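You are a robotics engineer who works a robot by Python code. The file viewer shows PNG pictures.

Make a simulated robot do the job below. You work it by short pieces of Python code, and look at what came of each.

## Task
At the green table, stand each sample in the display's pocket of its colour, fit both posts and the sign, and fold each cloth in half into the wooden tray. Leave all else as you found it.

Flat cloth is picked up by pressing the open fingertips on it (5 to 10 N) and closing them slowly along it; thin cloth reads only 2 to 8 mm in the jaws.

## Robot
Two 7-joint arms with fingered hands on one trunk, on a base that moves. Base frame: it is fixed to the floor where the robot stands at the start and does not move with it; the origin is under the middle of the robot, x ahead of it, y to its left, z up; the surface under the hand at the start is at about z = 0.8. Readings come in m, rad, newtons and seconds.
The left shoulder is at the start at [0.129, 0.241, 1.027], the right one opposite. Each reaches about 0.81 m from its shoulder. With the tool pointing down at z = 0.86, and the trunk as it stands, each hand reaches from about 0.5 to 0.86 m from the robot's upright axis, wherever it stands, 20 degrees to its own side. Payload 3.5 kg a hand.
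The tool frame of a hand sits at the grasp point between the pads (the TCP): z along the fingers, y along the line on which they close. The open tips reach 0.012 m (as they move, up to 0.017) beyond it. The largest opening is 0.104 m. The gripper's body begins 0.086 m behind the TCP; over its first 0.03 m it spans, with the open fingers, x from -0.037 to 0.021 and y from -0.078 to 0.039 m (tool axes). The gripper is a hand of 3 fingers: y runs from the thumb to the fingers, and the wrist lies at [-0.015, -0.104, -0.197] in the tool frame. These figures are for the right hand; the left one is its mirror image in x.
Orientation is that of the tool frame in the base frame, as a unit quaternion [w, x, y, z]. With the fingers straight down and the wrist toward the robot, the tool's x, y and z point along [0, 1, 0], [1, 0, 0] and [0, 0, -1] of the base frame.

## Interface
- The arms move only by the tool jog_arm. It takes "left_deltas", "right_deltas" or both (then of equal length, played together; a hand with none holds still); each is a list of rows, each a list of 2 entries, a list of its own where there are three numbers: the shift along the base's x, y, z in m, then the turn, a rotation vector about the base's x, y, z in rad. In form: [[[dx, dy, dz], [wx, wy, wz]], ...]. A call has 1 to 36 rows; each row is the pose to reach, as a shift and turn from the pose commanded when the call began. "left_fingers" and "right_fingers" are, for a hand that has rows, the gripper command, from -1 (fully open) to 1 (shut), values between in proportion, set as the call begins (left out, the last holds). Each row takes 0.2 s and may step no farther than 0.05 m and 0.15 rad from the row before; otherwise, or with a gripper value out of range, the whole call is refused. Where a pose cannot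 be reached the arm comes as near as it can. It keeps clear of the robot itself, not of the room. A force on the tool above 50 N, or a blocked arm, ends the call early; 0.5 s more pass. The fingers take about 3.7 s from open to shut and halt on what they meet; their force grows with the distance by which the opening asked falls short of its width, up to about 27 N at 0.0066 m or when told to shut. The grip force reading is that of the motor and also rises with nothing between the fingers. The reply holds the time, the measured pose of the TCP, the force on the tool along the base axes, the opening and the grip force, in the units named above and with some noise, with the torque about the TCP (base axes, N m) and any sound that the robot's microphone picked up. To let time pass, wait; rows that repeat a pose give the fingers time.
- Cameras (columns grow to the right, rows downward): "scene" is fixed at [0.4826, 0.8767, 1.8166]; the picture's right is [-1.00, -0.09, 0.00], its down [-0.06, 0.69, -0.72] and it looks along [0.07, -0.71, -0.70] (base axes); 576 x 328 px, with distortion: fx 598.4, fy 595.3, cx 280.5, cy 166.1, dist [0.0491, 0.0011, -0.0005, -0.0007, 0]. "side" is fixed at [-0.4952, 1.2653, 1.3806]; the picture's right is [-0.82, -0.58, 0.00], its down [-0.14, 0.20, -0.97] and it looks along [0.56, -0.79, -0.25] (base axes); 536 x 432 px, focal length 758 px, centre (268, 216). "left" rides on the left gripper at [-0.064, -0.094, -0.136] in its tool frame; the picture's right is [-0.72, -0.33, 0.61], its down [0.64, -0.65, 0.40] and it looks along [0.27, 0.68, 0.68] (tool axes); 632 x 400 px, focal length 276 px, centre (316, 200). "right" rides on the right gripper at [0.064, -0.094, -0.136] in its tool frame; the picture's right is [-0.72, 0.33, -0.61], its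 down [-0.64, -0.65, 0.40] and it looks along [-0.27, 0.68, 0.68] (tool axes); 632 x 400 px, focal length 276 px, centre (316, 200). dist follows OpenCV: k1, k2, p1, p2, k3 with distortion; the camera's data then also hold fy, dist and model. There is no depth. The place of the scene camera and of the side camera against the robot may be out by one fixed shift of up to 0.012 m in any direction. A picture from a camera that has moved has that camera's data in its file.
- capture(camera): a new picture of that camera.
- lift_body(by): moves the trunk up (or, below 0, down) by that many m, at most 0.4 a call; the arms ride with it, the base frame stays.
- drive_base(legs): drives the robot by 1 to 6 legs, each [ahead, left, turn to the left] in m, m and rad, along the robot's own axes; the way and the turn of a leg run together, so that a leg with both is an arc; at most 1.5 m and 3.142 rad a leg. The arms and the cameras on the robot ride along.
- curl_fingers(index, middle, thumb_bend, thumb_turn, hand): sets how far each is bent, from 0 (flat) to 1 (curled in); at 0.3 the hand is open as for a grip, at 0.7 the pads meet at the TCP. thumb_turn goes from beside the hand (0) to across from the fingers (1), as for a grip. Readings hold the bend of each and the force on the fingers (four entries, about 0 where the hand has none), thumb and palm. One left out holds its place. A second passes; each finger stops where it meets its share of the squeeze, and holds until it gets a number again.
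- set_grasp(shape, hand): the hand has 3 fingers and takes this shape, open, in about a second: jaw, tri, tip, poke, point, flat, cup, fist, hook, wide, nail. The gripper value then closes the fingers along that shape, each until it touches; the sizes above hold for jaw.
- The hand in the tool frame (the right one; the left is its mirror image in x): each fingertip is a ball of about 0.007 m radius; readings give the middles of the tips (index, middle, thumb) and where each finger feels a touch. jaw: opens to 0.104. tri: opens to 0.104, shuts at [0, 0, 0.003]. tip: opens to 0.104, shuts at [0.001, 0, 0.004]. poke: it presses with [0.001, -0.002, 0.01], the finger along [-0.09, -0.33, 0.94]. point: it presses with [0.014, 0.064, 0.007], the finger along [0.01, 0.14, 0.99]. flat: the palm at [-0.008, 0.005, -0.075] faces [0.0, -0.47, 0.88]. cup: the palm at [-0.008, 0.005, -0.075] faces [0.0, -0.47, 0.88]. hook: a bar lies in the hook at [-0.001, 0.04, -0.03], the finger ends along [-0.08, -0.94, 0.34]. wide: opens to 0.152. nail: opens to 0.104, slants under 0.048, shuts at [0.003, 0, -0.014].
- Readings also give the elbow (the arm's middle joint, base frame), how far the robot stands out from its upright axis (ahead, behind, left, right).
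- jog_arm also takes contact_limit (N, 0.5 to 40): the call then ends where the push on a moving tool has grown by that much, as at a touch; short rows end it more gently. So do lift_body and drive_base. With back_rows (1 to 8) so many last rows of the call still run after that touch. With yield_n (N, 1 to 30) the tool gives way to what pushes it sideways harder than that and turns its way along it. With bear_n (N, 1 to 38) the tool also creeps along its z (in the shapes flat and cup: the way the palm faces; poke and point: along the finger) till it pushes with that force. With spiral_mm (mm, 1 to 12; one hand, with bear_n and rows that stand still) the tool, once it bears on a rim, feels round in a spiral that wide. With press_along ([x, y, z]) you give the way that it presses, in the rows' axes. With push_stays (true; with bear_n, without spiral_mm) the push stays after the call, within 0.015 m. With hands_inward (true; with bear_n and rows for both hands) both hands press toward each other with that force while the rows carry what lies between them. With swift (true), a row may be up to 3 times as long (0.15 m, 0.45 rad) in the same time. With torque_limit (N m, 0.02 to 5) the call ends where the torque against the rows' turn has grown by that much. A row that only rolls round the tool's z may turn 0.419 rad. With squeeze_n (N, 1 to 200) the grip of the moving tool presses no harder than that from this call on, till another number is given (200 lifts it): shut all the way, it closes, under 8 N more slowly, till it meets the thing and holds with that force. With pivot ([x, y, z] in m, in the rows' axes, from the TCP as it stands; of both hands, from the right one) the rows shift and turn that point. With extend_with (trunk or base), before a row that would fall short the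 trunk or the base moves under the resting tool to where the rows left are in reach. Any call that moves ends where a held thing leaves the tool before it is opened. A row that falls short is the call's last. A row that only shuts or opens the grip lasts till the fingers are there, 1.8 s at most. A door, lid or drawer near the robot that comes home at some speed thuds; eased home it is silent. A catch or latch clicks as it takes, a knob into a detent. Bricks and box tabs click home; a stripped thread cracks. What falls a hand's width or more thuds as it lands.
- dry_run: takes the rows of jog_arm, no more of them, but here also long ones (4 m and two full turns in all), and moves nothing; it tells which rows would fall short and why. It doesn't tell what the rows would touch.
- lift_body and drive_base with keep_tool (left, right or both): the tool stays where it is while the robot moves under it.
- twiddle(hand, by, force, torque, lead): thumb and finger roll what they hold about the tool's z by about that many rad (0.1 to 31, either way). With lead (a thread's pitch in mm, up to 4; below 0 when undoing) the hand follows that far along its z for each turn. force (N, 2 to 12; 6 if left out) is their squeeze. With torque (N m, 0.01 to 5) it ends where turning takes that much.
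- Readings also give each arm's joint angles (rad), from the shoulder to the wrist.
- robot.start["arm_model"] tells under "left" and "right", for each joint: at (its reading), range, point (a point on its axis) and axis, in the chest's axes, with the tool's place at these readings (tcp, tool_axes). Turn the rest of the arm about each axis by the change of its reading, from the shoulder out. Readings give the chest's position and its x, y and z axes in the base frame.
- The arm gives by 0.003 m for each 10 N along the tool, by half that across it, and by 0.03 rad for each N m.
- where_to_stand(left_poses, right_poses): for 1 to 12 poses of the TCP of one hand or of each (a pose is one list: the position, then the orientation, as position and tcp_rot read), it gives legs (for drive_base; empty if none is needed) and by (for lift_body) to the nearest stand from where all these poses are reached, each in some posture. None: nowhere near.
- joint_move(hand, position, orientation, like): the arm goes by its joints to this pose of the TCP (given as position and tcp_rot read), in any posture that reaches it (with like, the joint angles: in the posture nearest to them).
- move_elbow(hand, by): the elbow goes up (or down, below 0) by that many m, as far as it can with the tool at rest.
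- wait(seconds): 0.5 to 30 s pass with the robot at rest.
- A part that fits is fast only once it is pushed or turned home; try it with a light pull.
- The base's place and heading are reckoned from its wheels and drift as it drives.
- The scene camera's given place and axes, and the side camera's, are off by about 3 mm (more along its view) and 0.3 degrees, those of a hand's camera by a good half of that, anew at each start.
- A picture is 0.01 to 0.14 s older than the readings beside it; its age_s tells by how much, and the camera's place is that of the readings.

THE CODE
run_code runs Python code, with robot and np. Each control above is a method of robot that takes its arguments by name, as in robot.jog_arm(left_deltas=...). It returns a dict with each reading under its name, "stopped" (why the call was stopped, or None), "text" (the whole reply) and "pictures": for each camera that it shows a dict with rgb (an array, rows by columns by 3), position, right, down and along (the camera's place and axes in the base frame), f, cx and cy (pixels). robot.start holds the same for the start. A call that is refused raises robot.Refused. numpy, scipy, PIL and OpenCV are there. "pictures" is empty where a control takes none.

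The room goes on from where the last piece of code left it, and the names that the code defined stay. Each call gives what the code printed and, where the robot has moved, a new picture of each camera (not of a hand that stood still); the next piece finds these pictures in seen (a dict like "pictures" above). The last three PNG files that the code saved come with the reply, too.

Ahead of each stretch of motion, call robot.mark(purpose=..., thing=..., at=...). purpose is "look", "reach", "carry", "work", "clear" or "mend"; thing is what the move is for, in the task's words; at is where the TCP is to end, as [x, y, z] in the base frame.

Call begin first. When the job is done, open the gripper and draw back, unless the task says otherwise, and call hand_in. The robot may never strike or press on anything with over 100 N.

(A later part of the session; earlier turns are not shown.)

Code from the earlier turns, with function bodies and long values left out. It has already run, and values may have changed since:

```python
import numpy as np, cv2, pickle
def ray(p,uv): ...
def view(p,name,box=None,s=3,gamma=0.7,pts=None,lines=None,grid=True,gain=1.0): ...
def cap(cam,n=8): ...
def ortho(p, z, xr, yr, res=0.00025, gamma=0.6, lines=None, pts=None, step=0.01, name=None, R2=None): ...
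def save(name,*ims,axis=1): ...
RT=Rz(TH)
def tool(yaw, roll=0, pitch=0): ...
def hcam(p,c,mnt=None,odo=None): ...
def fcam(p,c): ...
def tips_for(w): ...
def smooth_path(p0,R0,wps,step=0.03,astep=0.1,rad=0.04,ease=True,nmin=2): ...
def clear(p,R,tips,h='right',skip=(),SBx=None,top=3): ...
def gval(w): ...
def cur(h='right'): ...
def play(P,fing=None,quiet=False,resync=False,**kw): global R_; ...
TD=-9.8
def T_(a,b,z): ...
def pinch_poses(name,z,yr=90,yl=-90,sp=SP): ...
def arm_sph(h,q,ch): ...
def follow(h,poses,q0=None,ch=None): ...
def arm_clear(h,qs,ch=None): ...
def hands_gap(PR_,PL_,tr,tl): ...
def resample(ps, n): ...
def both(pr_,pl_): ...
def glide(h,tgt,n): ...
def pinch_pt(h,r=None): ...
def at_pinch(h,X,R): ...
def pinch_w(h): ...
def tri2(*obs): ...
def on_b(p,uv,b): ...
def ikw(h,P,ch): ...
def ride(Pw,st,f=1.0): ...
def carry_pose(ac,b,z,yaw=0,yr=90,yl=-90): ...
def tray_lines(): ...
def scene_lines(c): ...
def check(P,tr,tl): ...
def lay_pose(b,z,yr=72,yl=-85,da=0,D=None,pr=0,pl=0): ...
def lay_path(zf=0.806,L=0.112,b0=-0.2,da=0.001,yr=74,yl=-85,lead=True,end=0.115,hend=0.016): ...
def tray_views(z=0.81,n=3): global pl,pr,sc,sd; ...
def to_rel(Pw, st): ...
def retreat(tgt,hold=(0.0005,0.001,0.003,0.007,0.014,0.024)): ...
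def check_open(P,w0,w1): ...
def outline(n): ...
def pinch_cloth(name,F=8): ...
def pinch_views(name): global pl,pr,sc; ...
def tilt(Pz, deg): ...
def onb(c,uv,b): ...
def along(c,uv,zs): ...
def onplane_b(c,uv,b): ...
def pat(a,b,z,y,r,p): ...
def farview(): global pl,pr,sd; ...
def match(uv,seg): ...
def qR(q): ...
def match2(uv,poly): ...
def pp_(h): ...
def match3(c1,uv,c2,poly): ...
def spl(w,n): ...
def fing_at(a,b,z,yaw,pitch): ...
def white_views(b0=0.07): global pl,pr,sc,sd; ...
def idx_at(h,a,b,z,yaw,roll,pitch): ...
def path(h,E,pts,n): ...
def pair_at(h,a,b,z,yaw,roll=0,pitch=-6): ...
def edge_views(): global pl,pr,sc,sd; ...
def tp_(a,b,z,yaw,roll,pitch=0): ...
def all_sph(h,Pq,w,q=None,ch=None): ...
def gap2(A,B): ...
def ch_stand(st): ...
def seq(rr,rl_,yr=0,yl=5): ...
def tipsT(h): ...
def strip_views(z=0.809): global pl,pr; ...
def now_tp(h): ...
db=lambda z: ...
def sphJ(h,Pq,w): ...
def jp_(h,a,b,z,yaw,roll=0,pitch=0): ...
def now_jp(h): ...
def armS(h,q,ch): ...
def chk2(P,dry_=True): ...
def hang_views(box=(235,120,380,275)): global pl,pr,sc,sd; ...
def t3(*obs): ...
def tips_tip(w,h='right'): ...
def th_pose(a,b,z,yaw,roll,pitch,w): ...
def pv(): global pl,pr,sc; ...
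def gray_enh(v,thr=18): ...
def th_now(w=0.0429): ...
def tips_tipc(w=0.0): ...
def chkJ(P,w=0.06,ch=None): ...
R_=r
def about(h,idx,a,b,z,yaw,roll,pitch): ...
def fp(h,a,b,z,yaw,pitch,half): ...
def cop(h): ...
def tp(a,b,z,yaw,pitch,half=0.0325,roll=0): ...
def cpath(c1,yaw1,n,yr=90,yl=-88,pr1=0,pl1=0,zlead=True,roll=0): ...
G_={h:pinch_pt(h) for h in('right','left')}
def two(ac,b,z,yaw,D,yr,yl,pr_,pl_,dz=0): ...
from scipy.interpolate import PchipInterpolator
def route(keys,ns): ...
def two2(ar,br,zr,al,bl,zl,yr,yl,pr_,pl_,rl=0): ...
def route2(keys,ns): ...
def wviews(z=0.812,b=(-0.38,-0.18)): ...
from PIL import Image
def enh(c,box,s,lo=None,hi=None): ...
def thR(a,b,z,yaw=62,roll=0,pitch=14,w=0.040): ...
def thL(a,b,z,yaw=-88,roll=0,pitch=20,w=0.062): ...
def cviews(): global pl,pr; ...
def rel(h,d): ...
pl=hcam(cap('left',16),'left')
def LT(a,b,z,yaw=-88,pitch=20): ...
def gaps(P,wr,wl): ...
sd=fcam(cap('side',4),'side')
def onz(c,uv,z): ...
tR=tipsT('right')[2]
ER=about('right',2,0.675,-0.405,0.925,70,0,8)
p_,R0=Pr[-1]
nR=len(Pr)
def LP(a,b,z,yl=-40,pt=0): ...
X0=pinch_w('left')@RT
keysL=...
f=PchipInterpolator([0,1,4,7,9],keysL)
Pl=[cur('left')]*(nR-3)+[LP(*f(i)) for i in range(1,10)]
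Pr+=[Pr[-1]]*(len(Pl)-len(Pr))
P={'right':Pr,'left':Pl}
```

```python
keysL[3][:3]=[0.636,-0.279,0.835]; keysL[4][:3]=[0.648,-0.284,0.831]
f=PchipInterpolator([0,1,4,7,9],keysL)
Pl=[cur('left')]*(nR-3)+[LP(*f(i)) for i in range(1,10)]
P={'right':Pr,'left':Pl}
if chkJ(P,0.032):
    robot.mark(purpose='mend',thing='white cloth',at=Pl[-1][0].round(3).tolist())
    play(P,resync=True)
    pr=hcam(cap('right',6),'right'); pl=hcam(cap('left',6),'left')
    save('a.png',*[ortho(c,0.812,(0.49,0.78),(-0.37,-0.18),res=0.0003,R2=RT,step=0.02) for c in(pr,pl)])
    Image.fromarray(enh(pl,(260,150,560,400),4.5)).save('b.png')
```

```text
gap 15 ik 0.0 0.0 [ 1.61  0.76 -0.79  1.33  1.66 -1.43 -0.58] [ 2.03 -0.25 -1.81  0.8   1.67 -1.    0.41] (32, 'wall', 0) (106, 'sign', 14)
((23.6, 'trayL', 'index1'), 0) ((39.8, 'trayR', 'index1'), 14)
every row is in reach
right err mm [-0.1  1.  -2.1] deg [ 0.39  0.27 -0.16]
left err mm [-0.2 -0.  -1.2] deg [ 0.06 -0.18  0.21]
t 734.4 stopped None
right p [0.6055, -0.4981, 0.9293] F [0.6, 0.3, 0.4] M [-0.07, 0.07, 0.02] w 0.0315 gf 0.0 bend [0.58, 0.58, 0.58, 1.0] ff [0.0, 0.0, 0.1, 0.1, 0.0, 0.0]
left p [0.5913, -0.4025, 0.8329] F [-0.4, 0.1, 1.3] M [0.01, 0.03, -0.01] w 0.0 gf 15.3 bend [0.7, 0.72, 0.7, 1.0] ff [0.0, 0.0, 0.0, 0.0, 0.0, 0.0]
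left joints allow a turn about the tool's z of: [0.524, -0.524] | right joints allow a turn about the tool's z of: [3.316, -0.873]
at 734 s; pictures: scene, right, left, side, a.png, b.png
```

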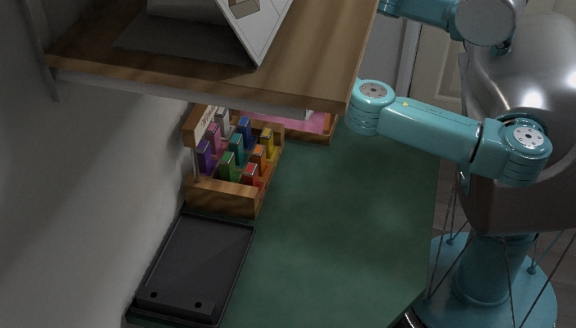

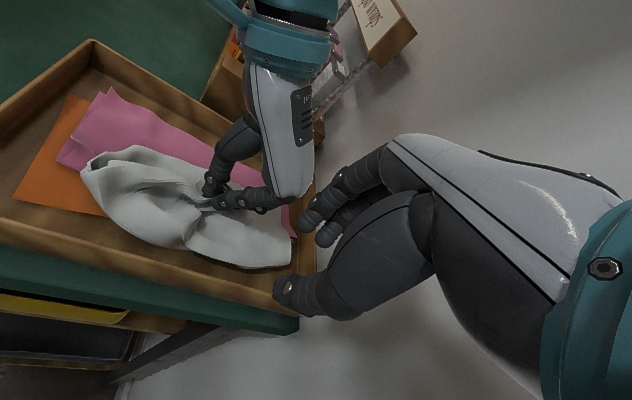

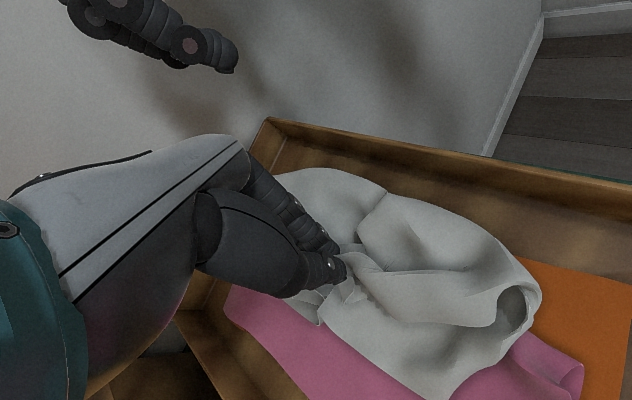

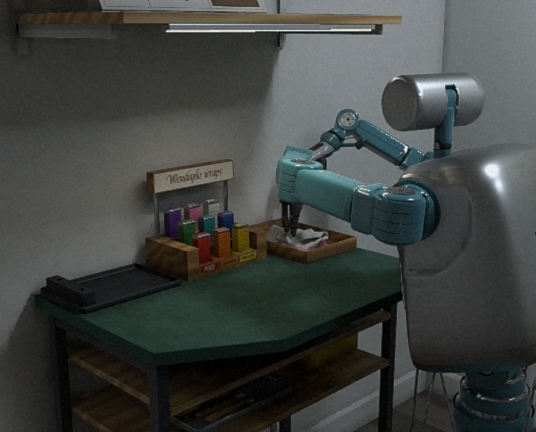

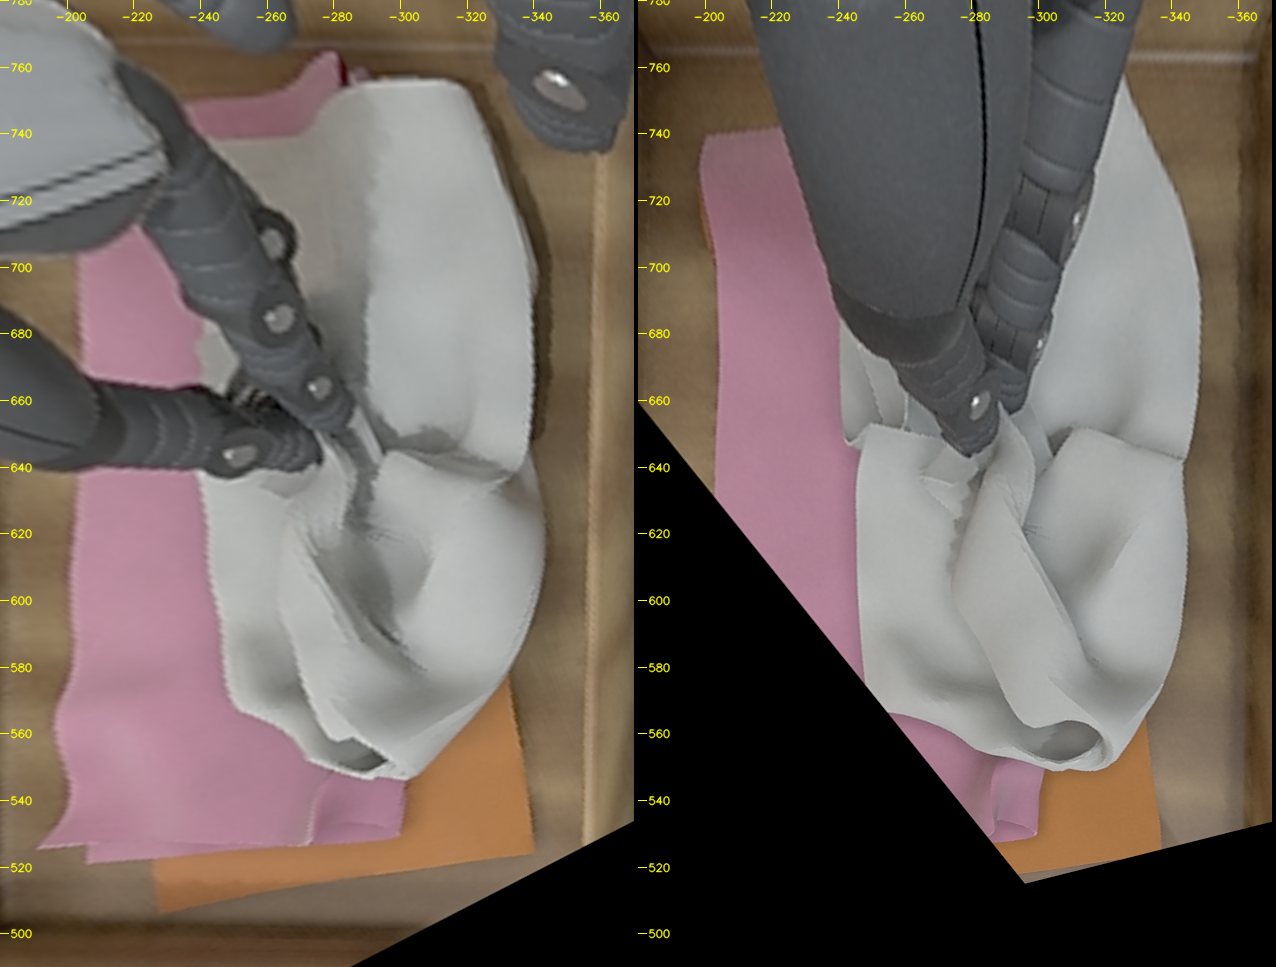

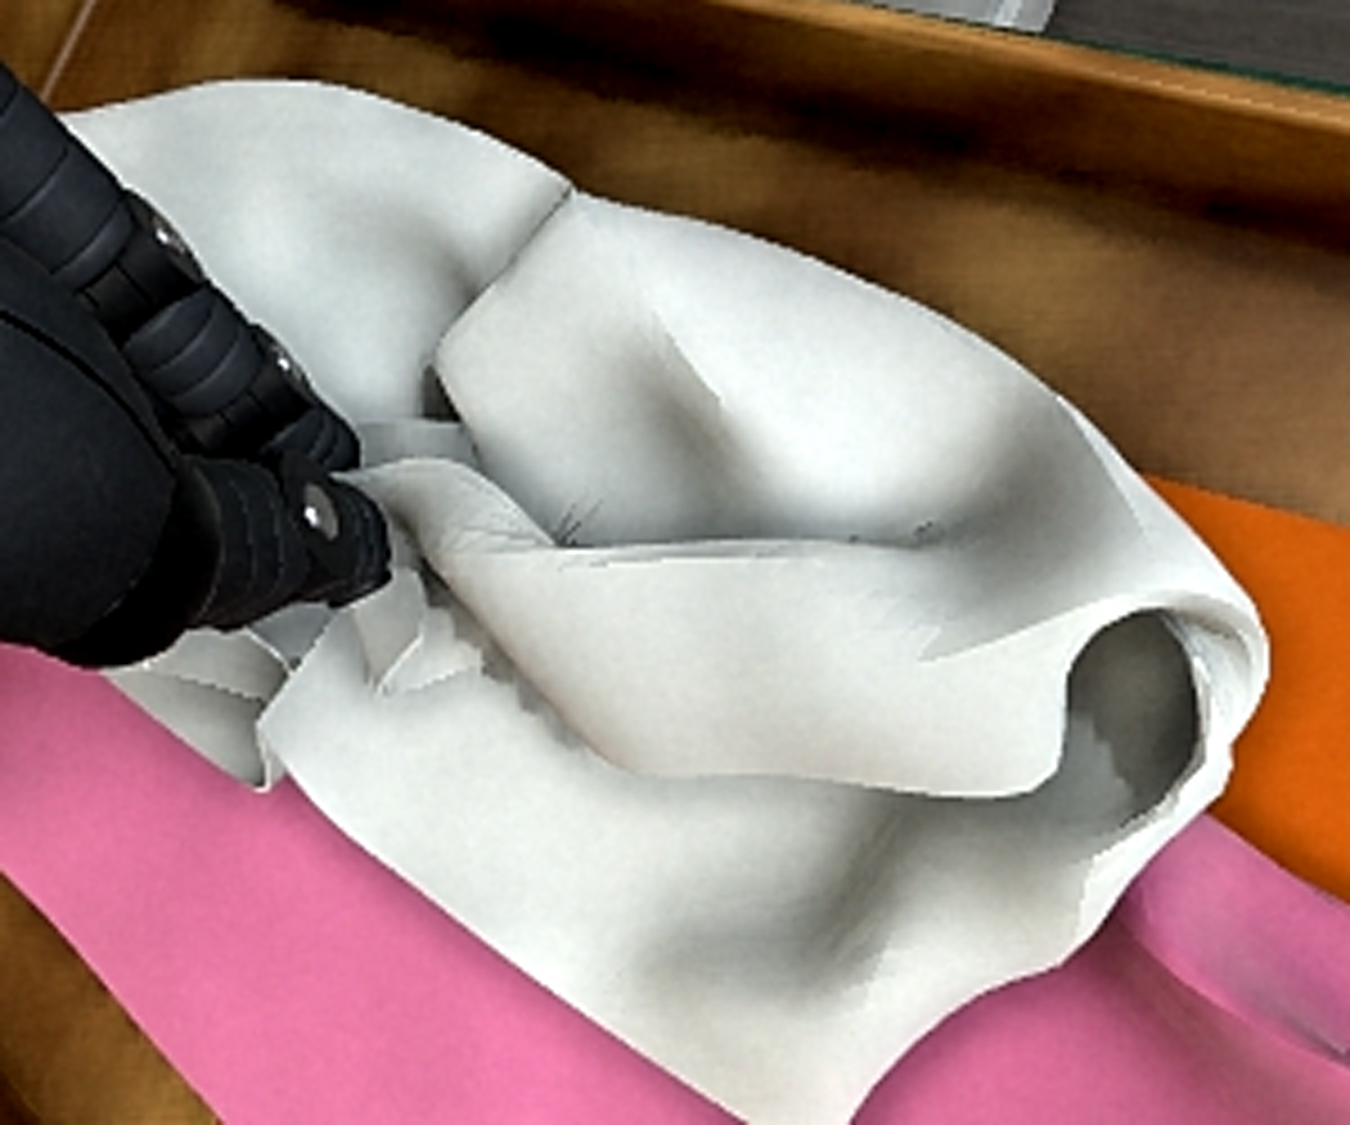

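```python
pr=hcam(cap('right',16),'right'); sd=fcam(cap('side',16),'side'); pl=hcam(cap('left',8),'left')
Image.fromarray(enh(pr,(65,125,175,205),12)).save('a.png')
save('b.png',view(sd,None,(265,222,345,262),s=14,gamma=0.5))
Image.fromarray(enh(pl,(280,275,370,345),13)).save('c.png')
for uv in[(318,325),(317,311),(321.5,304),(338,285),(322,322)]: print(uv,onz(pl,uv,0.812),onz(pl,uv,0.820))
```

```text
(318, 325) [ 0.6473 -0.2426  0.812 ] [ 0.643  -0.2457  0.82  ]
(317, 311) [ 0.6525 -0.2497  0.812 ] [ 0.6479 -0.2524  0.82  ]
(321.5, 304) [ 0.6516 -0.2554  0.812 ] [ 0.647  -0.2578  0.82  ]
(338, 285) [ 0.6462 -0.2723  0.812 ] [ 0.6419 -0.274   0.82  ]
(322, 322) [ 0.6456 -0.2459  0.812 ] [ 0.6413 -0.2488  0.82  ]
at 734 s; pictures: a.png, b.png, c.png
```

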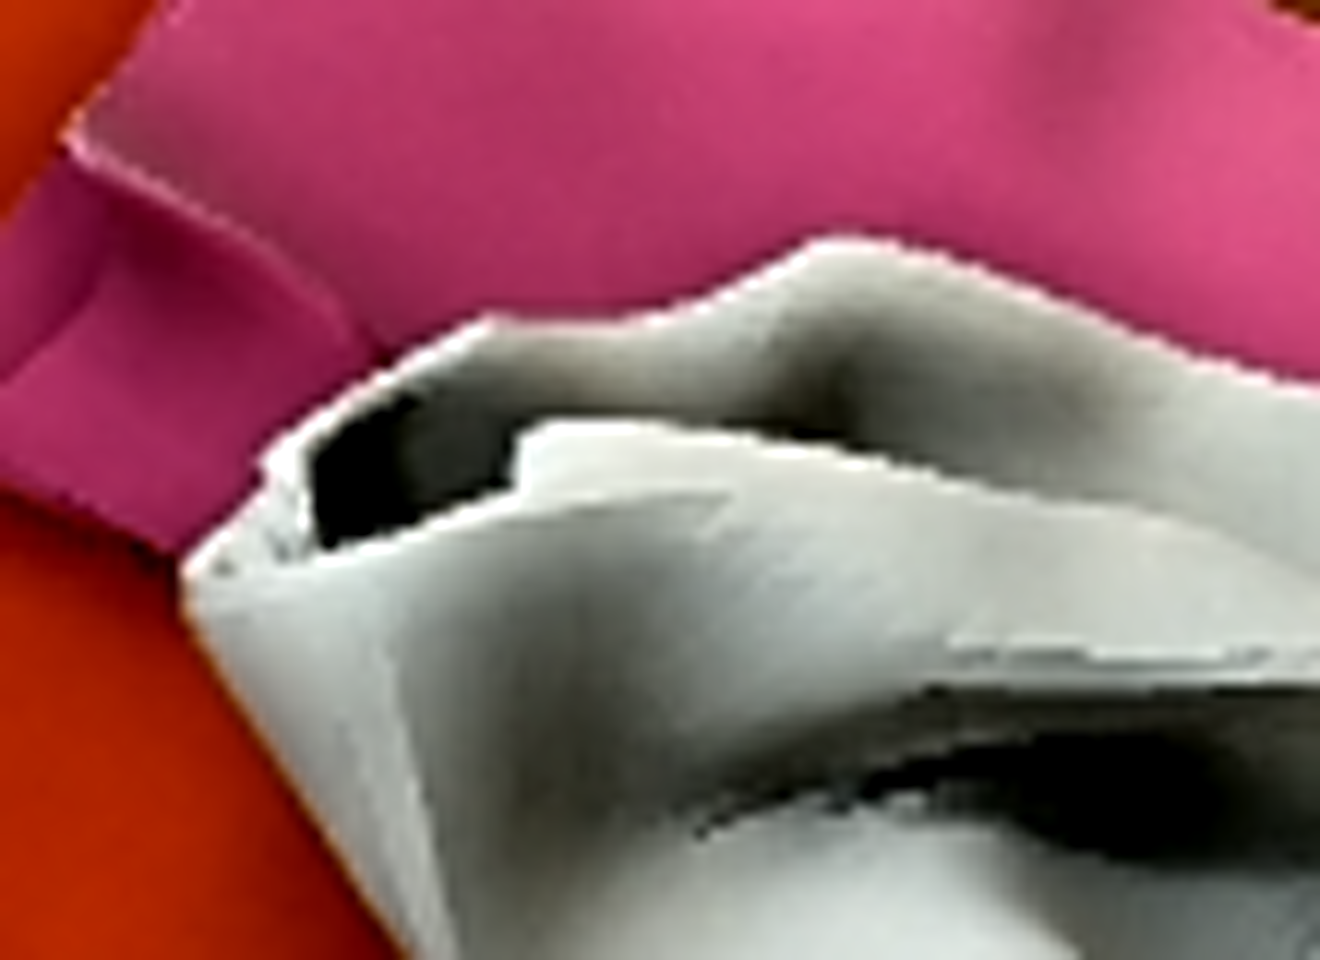

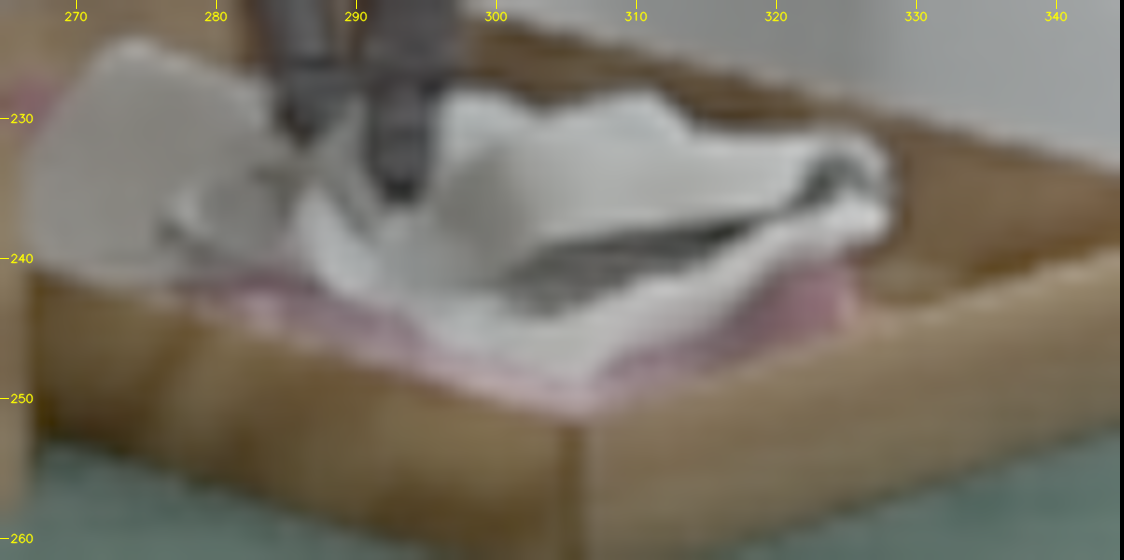

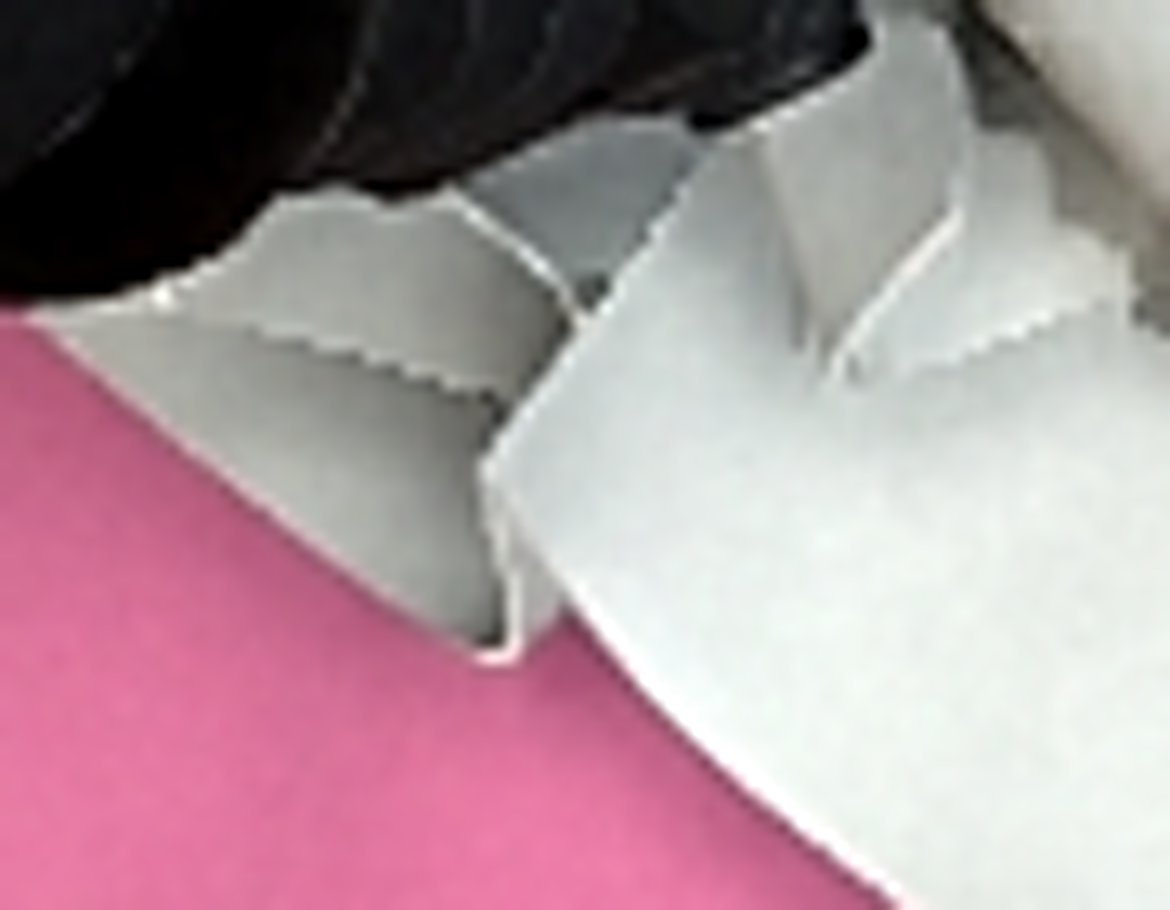

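```python
EL=jp_('left',0.5685,-0.2595,0.8210,-23,0,0.6)
p0,R0=cur('left')
Pl=[(p0+[0,0,z],R0) for z in(0.0005,0.001,0.003,0.008,0.018)]
Pl+=smooth_path(Pl[-1][0],R0,[(p0+T_(-0.008,0.003,0.036),R0,0.02),(EL[0]+T_(0.004,0,0.036),EL[1],0.02),EL],step=0.016,ease=False)
Pl+=[EL]
P={'right':[cur('right')]*len(Pl),'left':Pl}; print(len(Pl))
if chkJ(P,0.03):
    robot.mark(purpose='mend',thing='white cloth',at=EL[0].round(3).tolist())
    play({'left':Pl},{'left':gval(0.027)})
    print(tipsT('left').round(4))
    def mviews():
        global pr,pl
        pr=hcam(cap('right',6),'right'); pl=hcam(cap('left',6),'left')
        save('a.png',*[ortho(c,0.812,(0.49,0.78),(-0.37,-0.18),res=0.0003,R2=RT,step=0.02) for c in(pr,pl)])
        Image.fromarray(enh(pl,(240,150,500,380),5)).save('b.png')
        Image.fromarray(enh(pr,(20,90,310,290),5)).save('c.png')
    mviews()
```

```text
14
gap 15 ik 0.0 0.0 [ 1.6   0.75 -0.78  1.33  1.66 -1.43 -0.57] [ 2.04  0.09 -1.77  1.65  1.1  -1.06  1.19] (63, 'wall', 0) (92, 'trayF', 12)
((61.2, 'wall', 'middle0'), 0) ((30.9, 'trayF', 'thumb1'), 12)
every row is in reach
left err mm [ 0.7 -0.3  0.6] deg [-0.17 -0.03 -0.26]
t 738.2 stopped None
left p [0.5148, -0.36, 0.8246] F [-0.5, -0.2, 0.7] M [0.05, 0.0, 0.06] w 0.0273 gf 0.1 bend [0.6, 0.59, 0.59, 1.0] ff [0.0, 0.0, 0.0, 0.0, 0.1, 0.1]
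left joints allow a turn about the tool's z of: [1.745, -1.396]
[[ 0.5849 -0.2744  0.8212]
 [ 0.5926 -0.2586  0.8203]
 [ 0.5493 -0.2516  0.8213]]
at 738 s; pictures: scene, left, side, a.png, b.png, c.png
```

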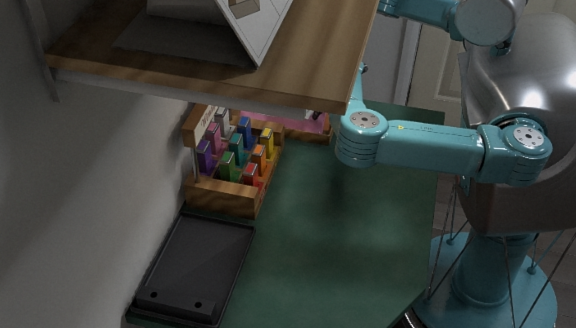

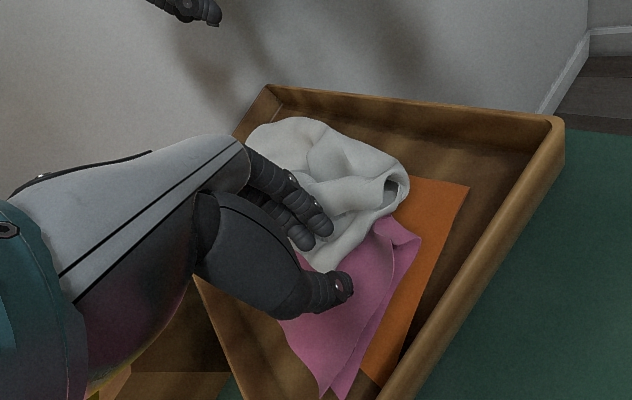

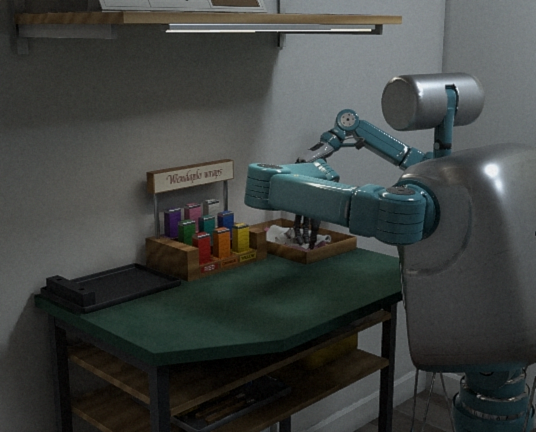

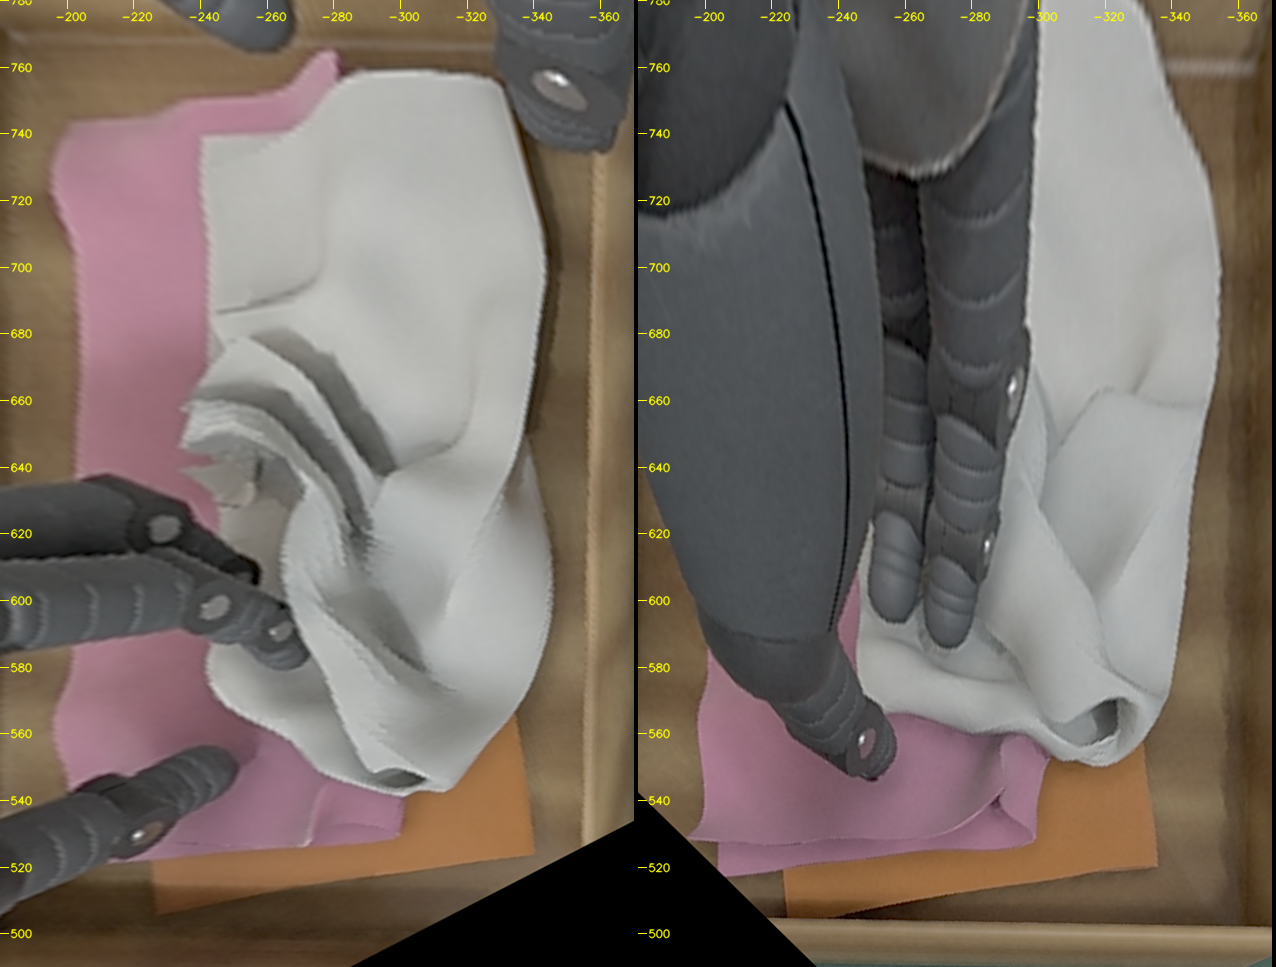

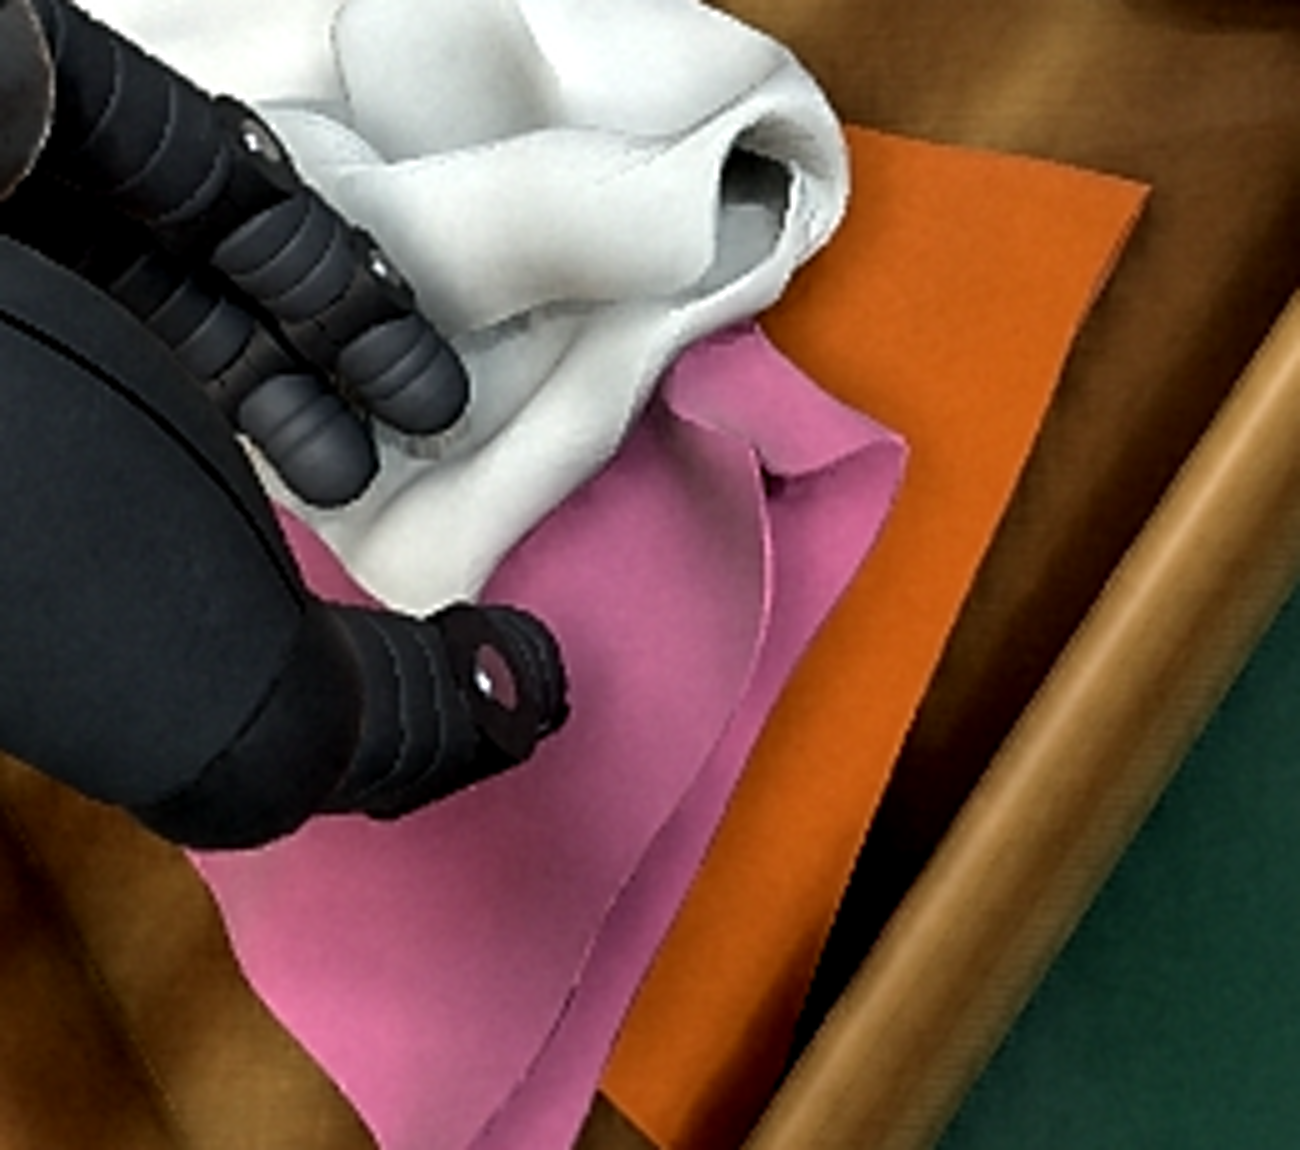

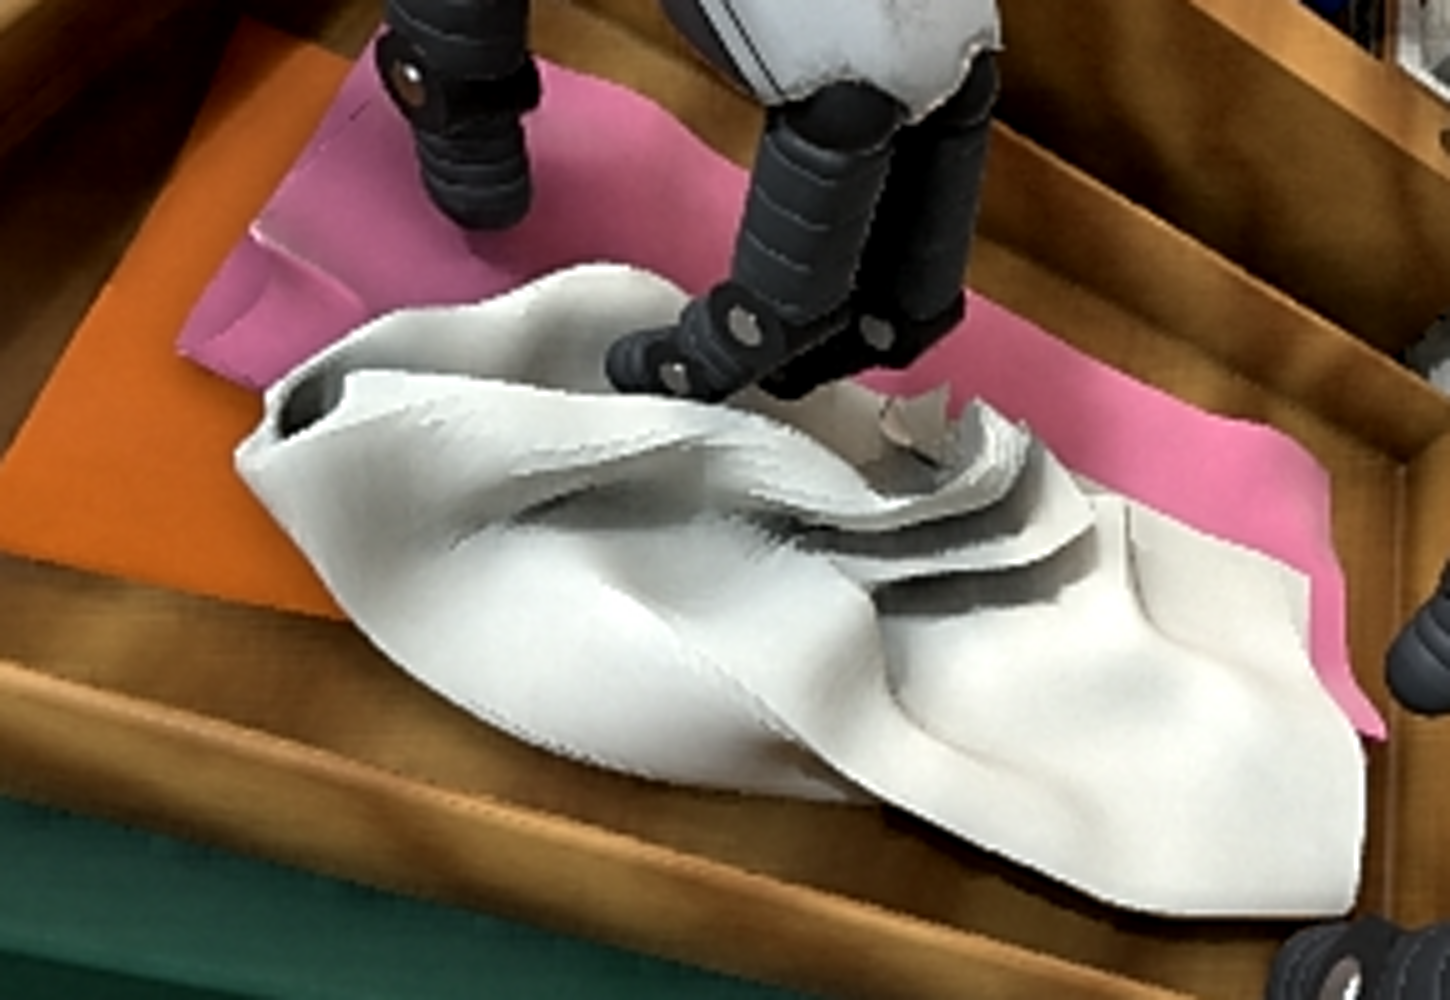

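```python
robot.mark(purpose='mend',thing='white cloth',at=jp_('left',0.553,-0.257,0.860,-23,0,-10)[0].round(3).tolist())
play({'left':[EL]*6},{'left':1},squeeze_n=15)
print(tipsT('left').round(4))
if R_['left_grip_force']>8:
    up=[jp_('left',0.5685-0.014*u,-0.2595+0.002*u,0.821+0.040*u,-23,0,0.6-12*u) for u in(0.05,0.2,0.42,0.66,0.87,1)]
    print(gaps({'right':[cur('right')]*6,'left':up},0.032,0.005))
    play({'left':up})
    print(tipsT('left').round(4))
mviews()
```

```text
left err mm [ 0.5 -0.5  0.8] deg [-0.12  0.13 -0.26]
t 741.2 stopped None
left p [0.5146, -0.3602, 0.8248] F [-0.5, 0.1, 0.8] M [0.02, -0.01, 0.04] w 0.0 gf 15.3 bend [0.71, 0.72, 0.7, 1.0] ff [0.0, 0.0, 0.0, 0.0, 0.1, 0.0]
left joints allow a turn about the tool's z of: [1.745, -1.396]
[[ 0.5682 -0.265   0.8221]
 [ 0.5719 -0.2508  0.8203]
 [ 0.564  -0.2566  0.821 ]]
([104, 102, 99, 97, 96, 95], (63, 'wall', 0), (95, 'trayF', 0))
left err mm [-0.1 -0.4  0.5] deg [-0.41 -0.03  0.1 ]
t 742.9 stopped None
left p [0.501, -0.3561, 0.8644] F [0.3, -0.1, -0.1] M [0.0, 0.06, -0.04] w 0.0 gf 3.1 bend [0.69, 0.71, 0.7, 1.0] ff [0.0, 0.0, 0.0, 0.0, 0.0, 0.1]
left joints allow a turn about the tool's z of: [1.396, -1.222]
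[[ 0.5546 -0.2664  0.8585]
 [ 0.5611 -0.2502  0.8601]
 [ 0.5497 -0.2566  0.8624]]
at 744 s; pictures: scene, left, side, a.png, b.png, c.png
```

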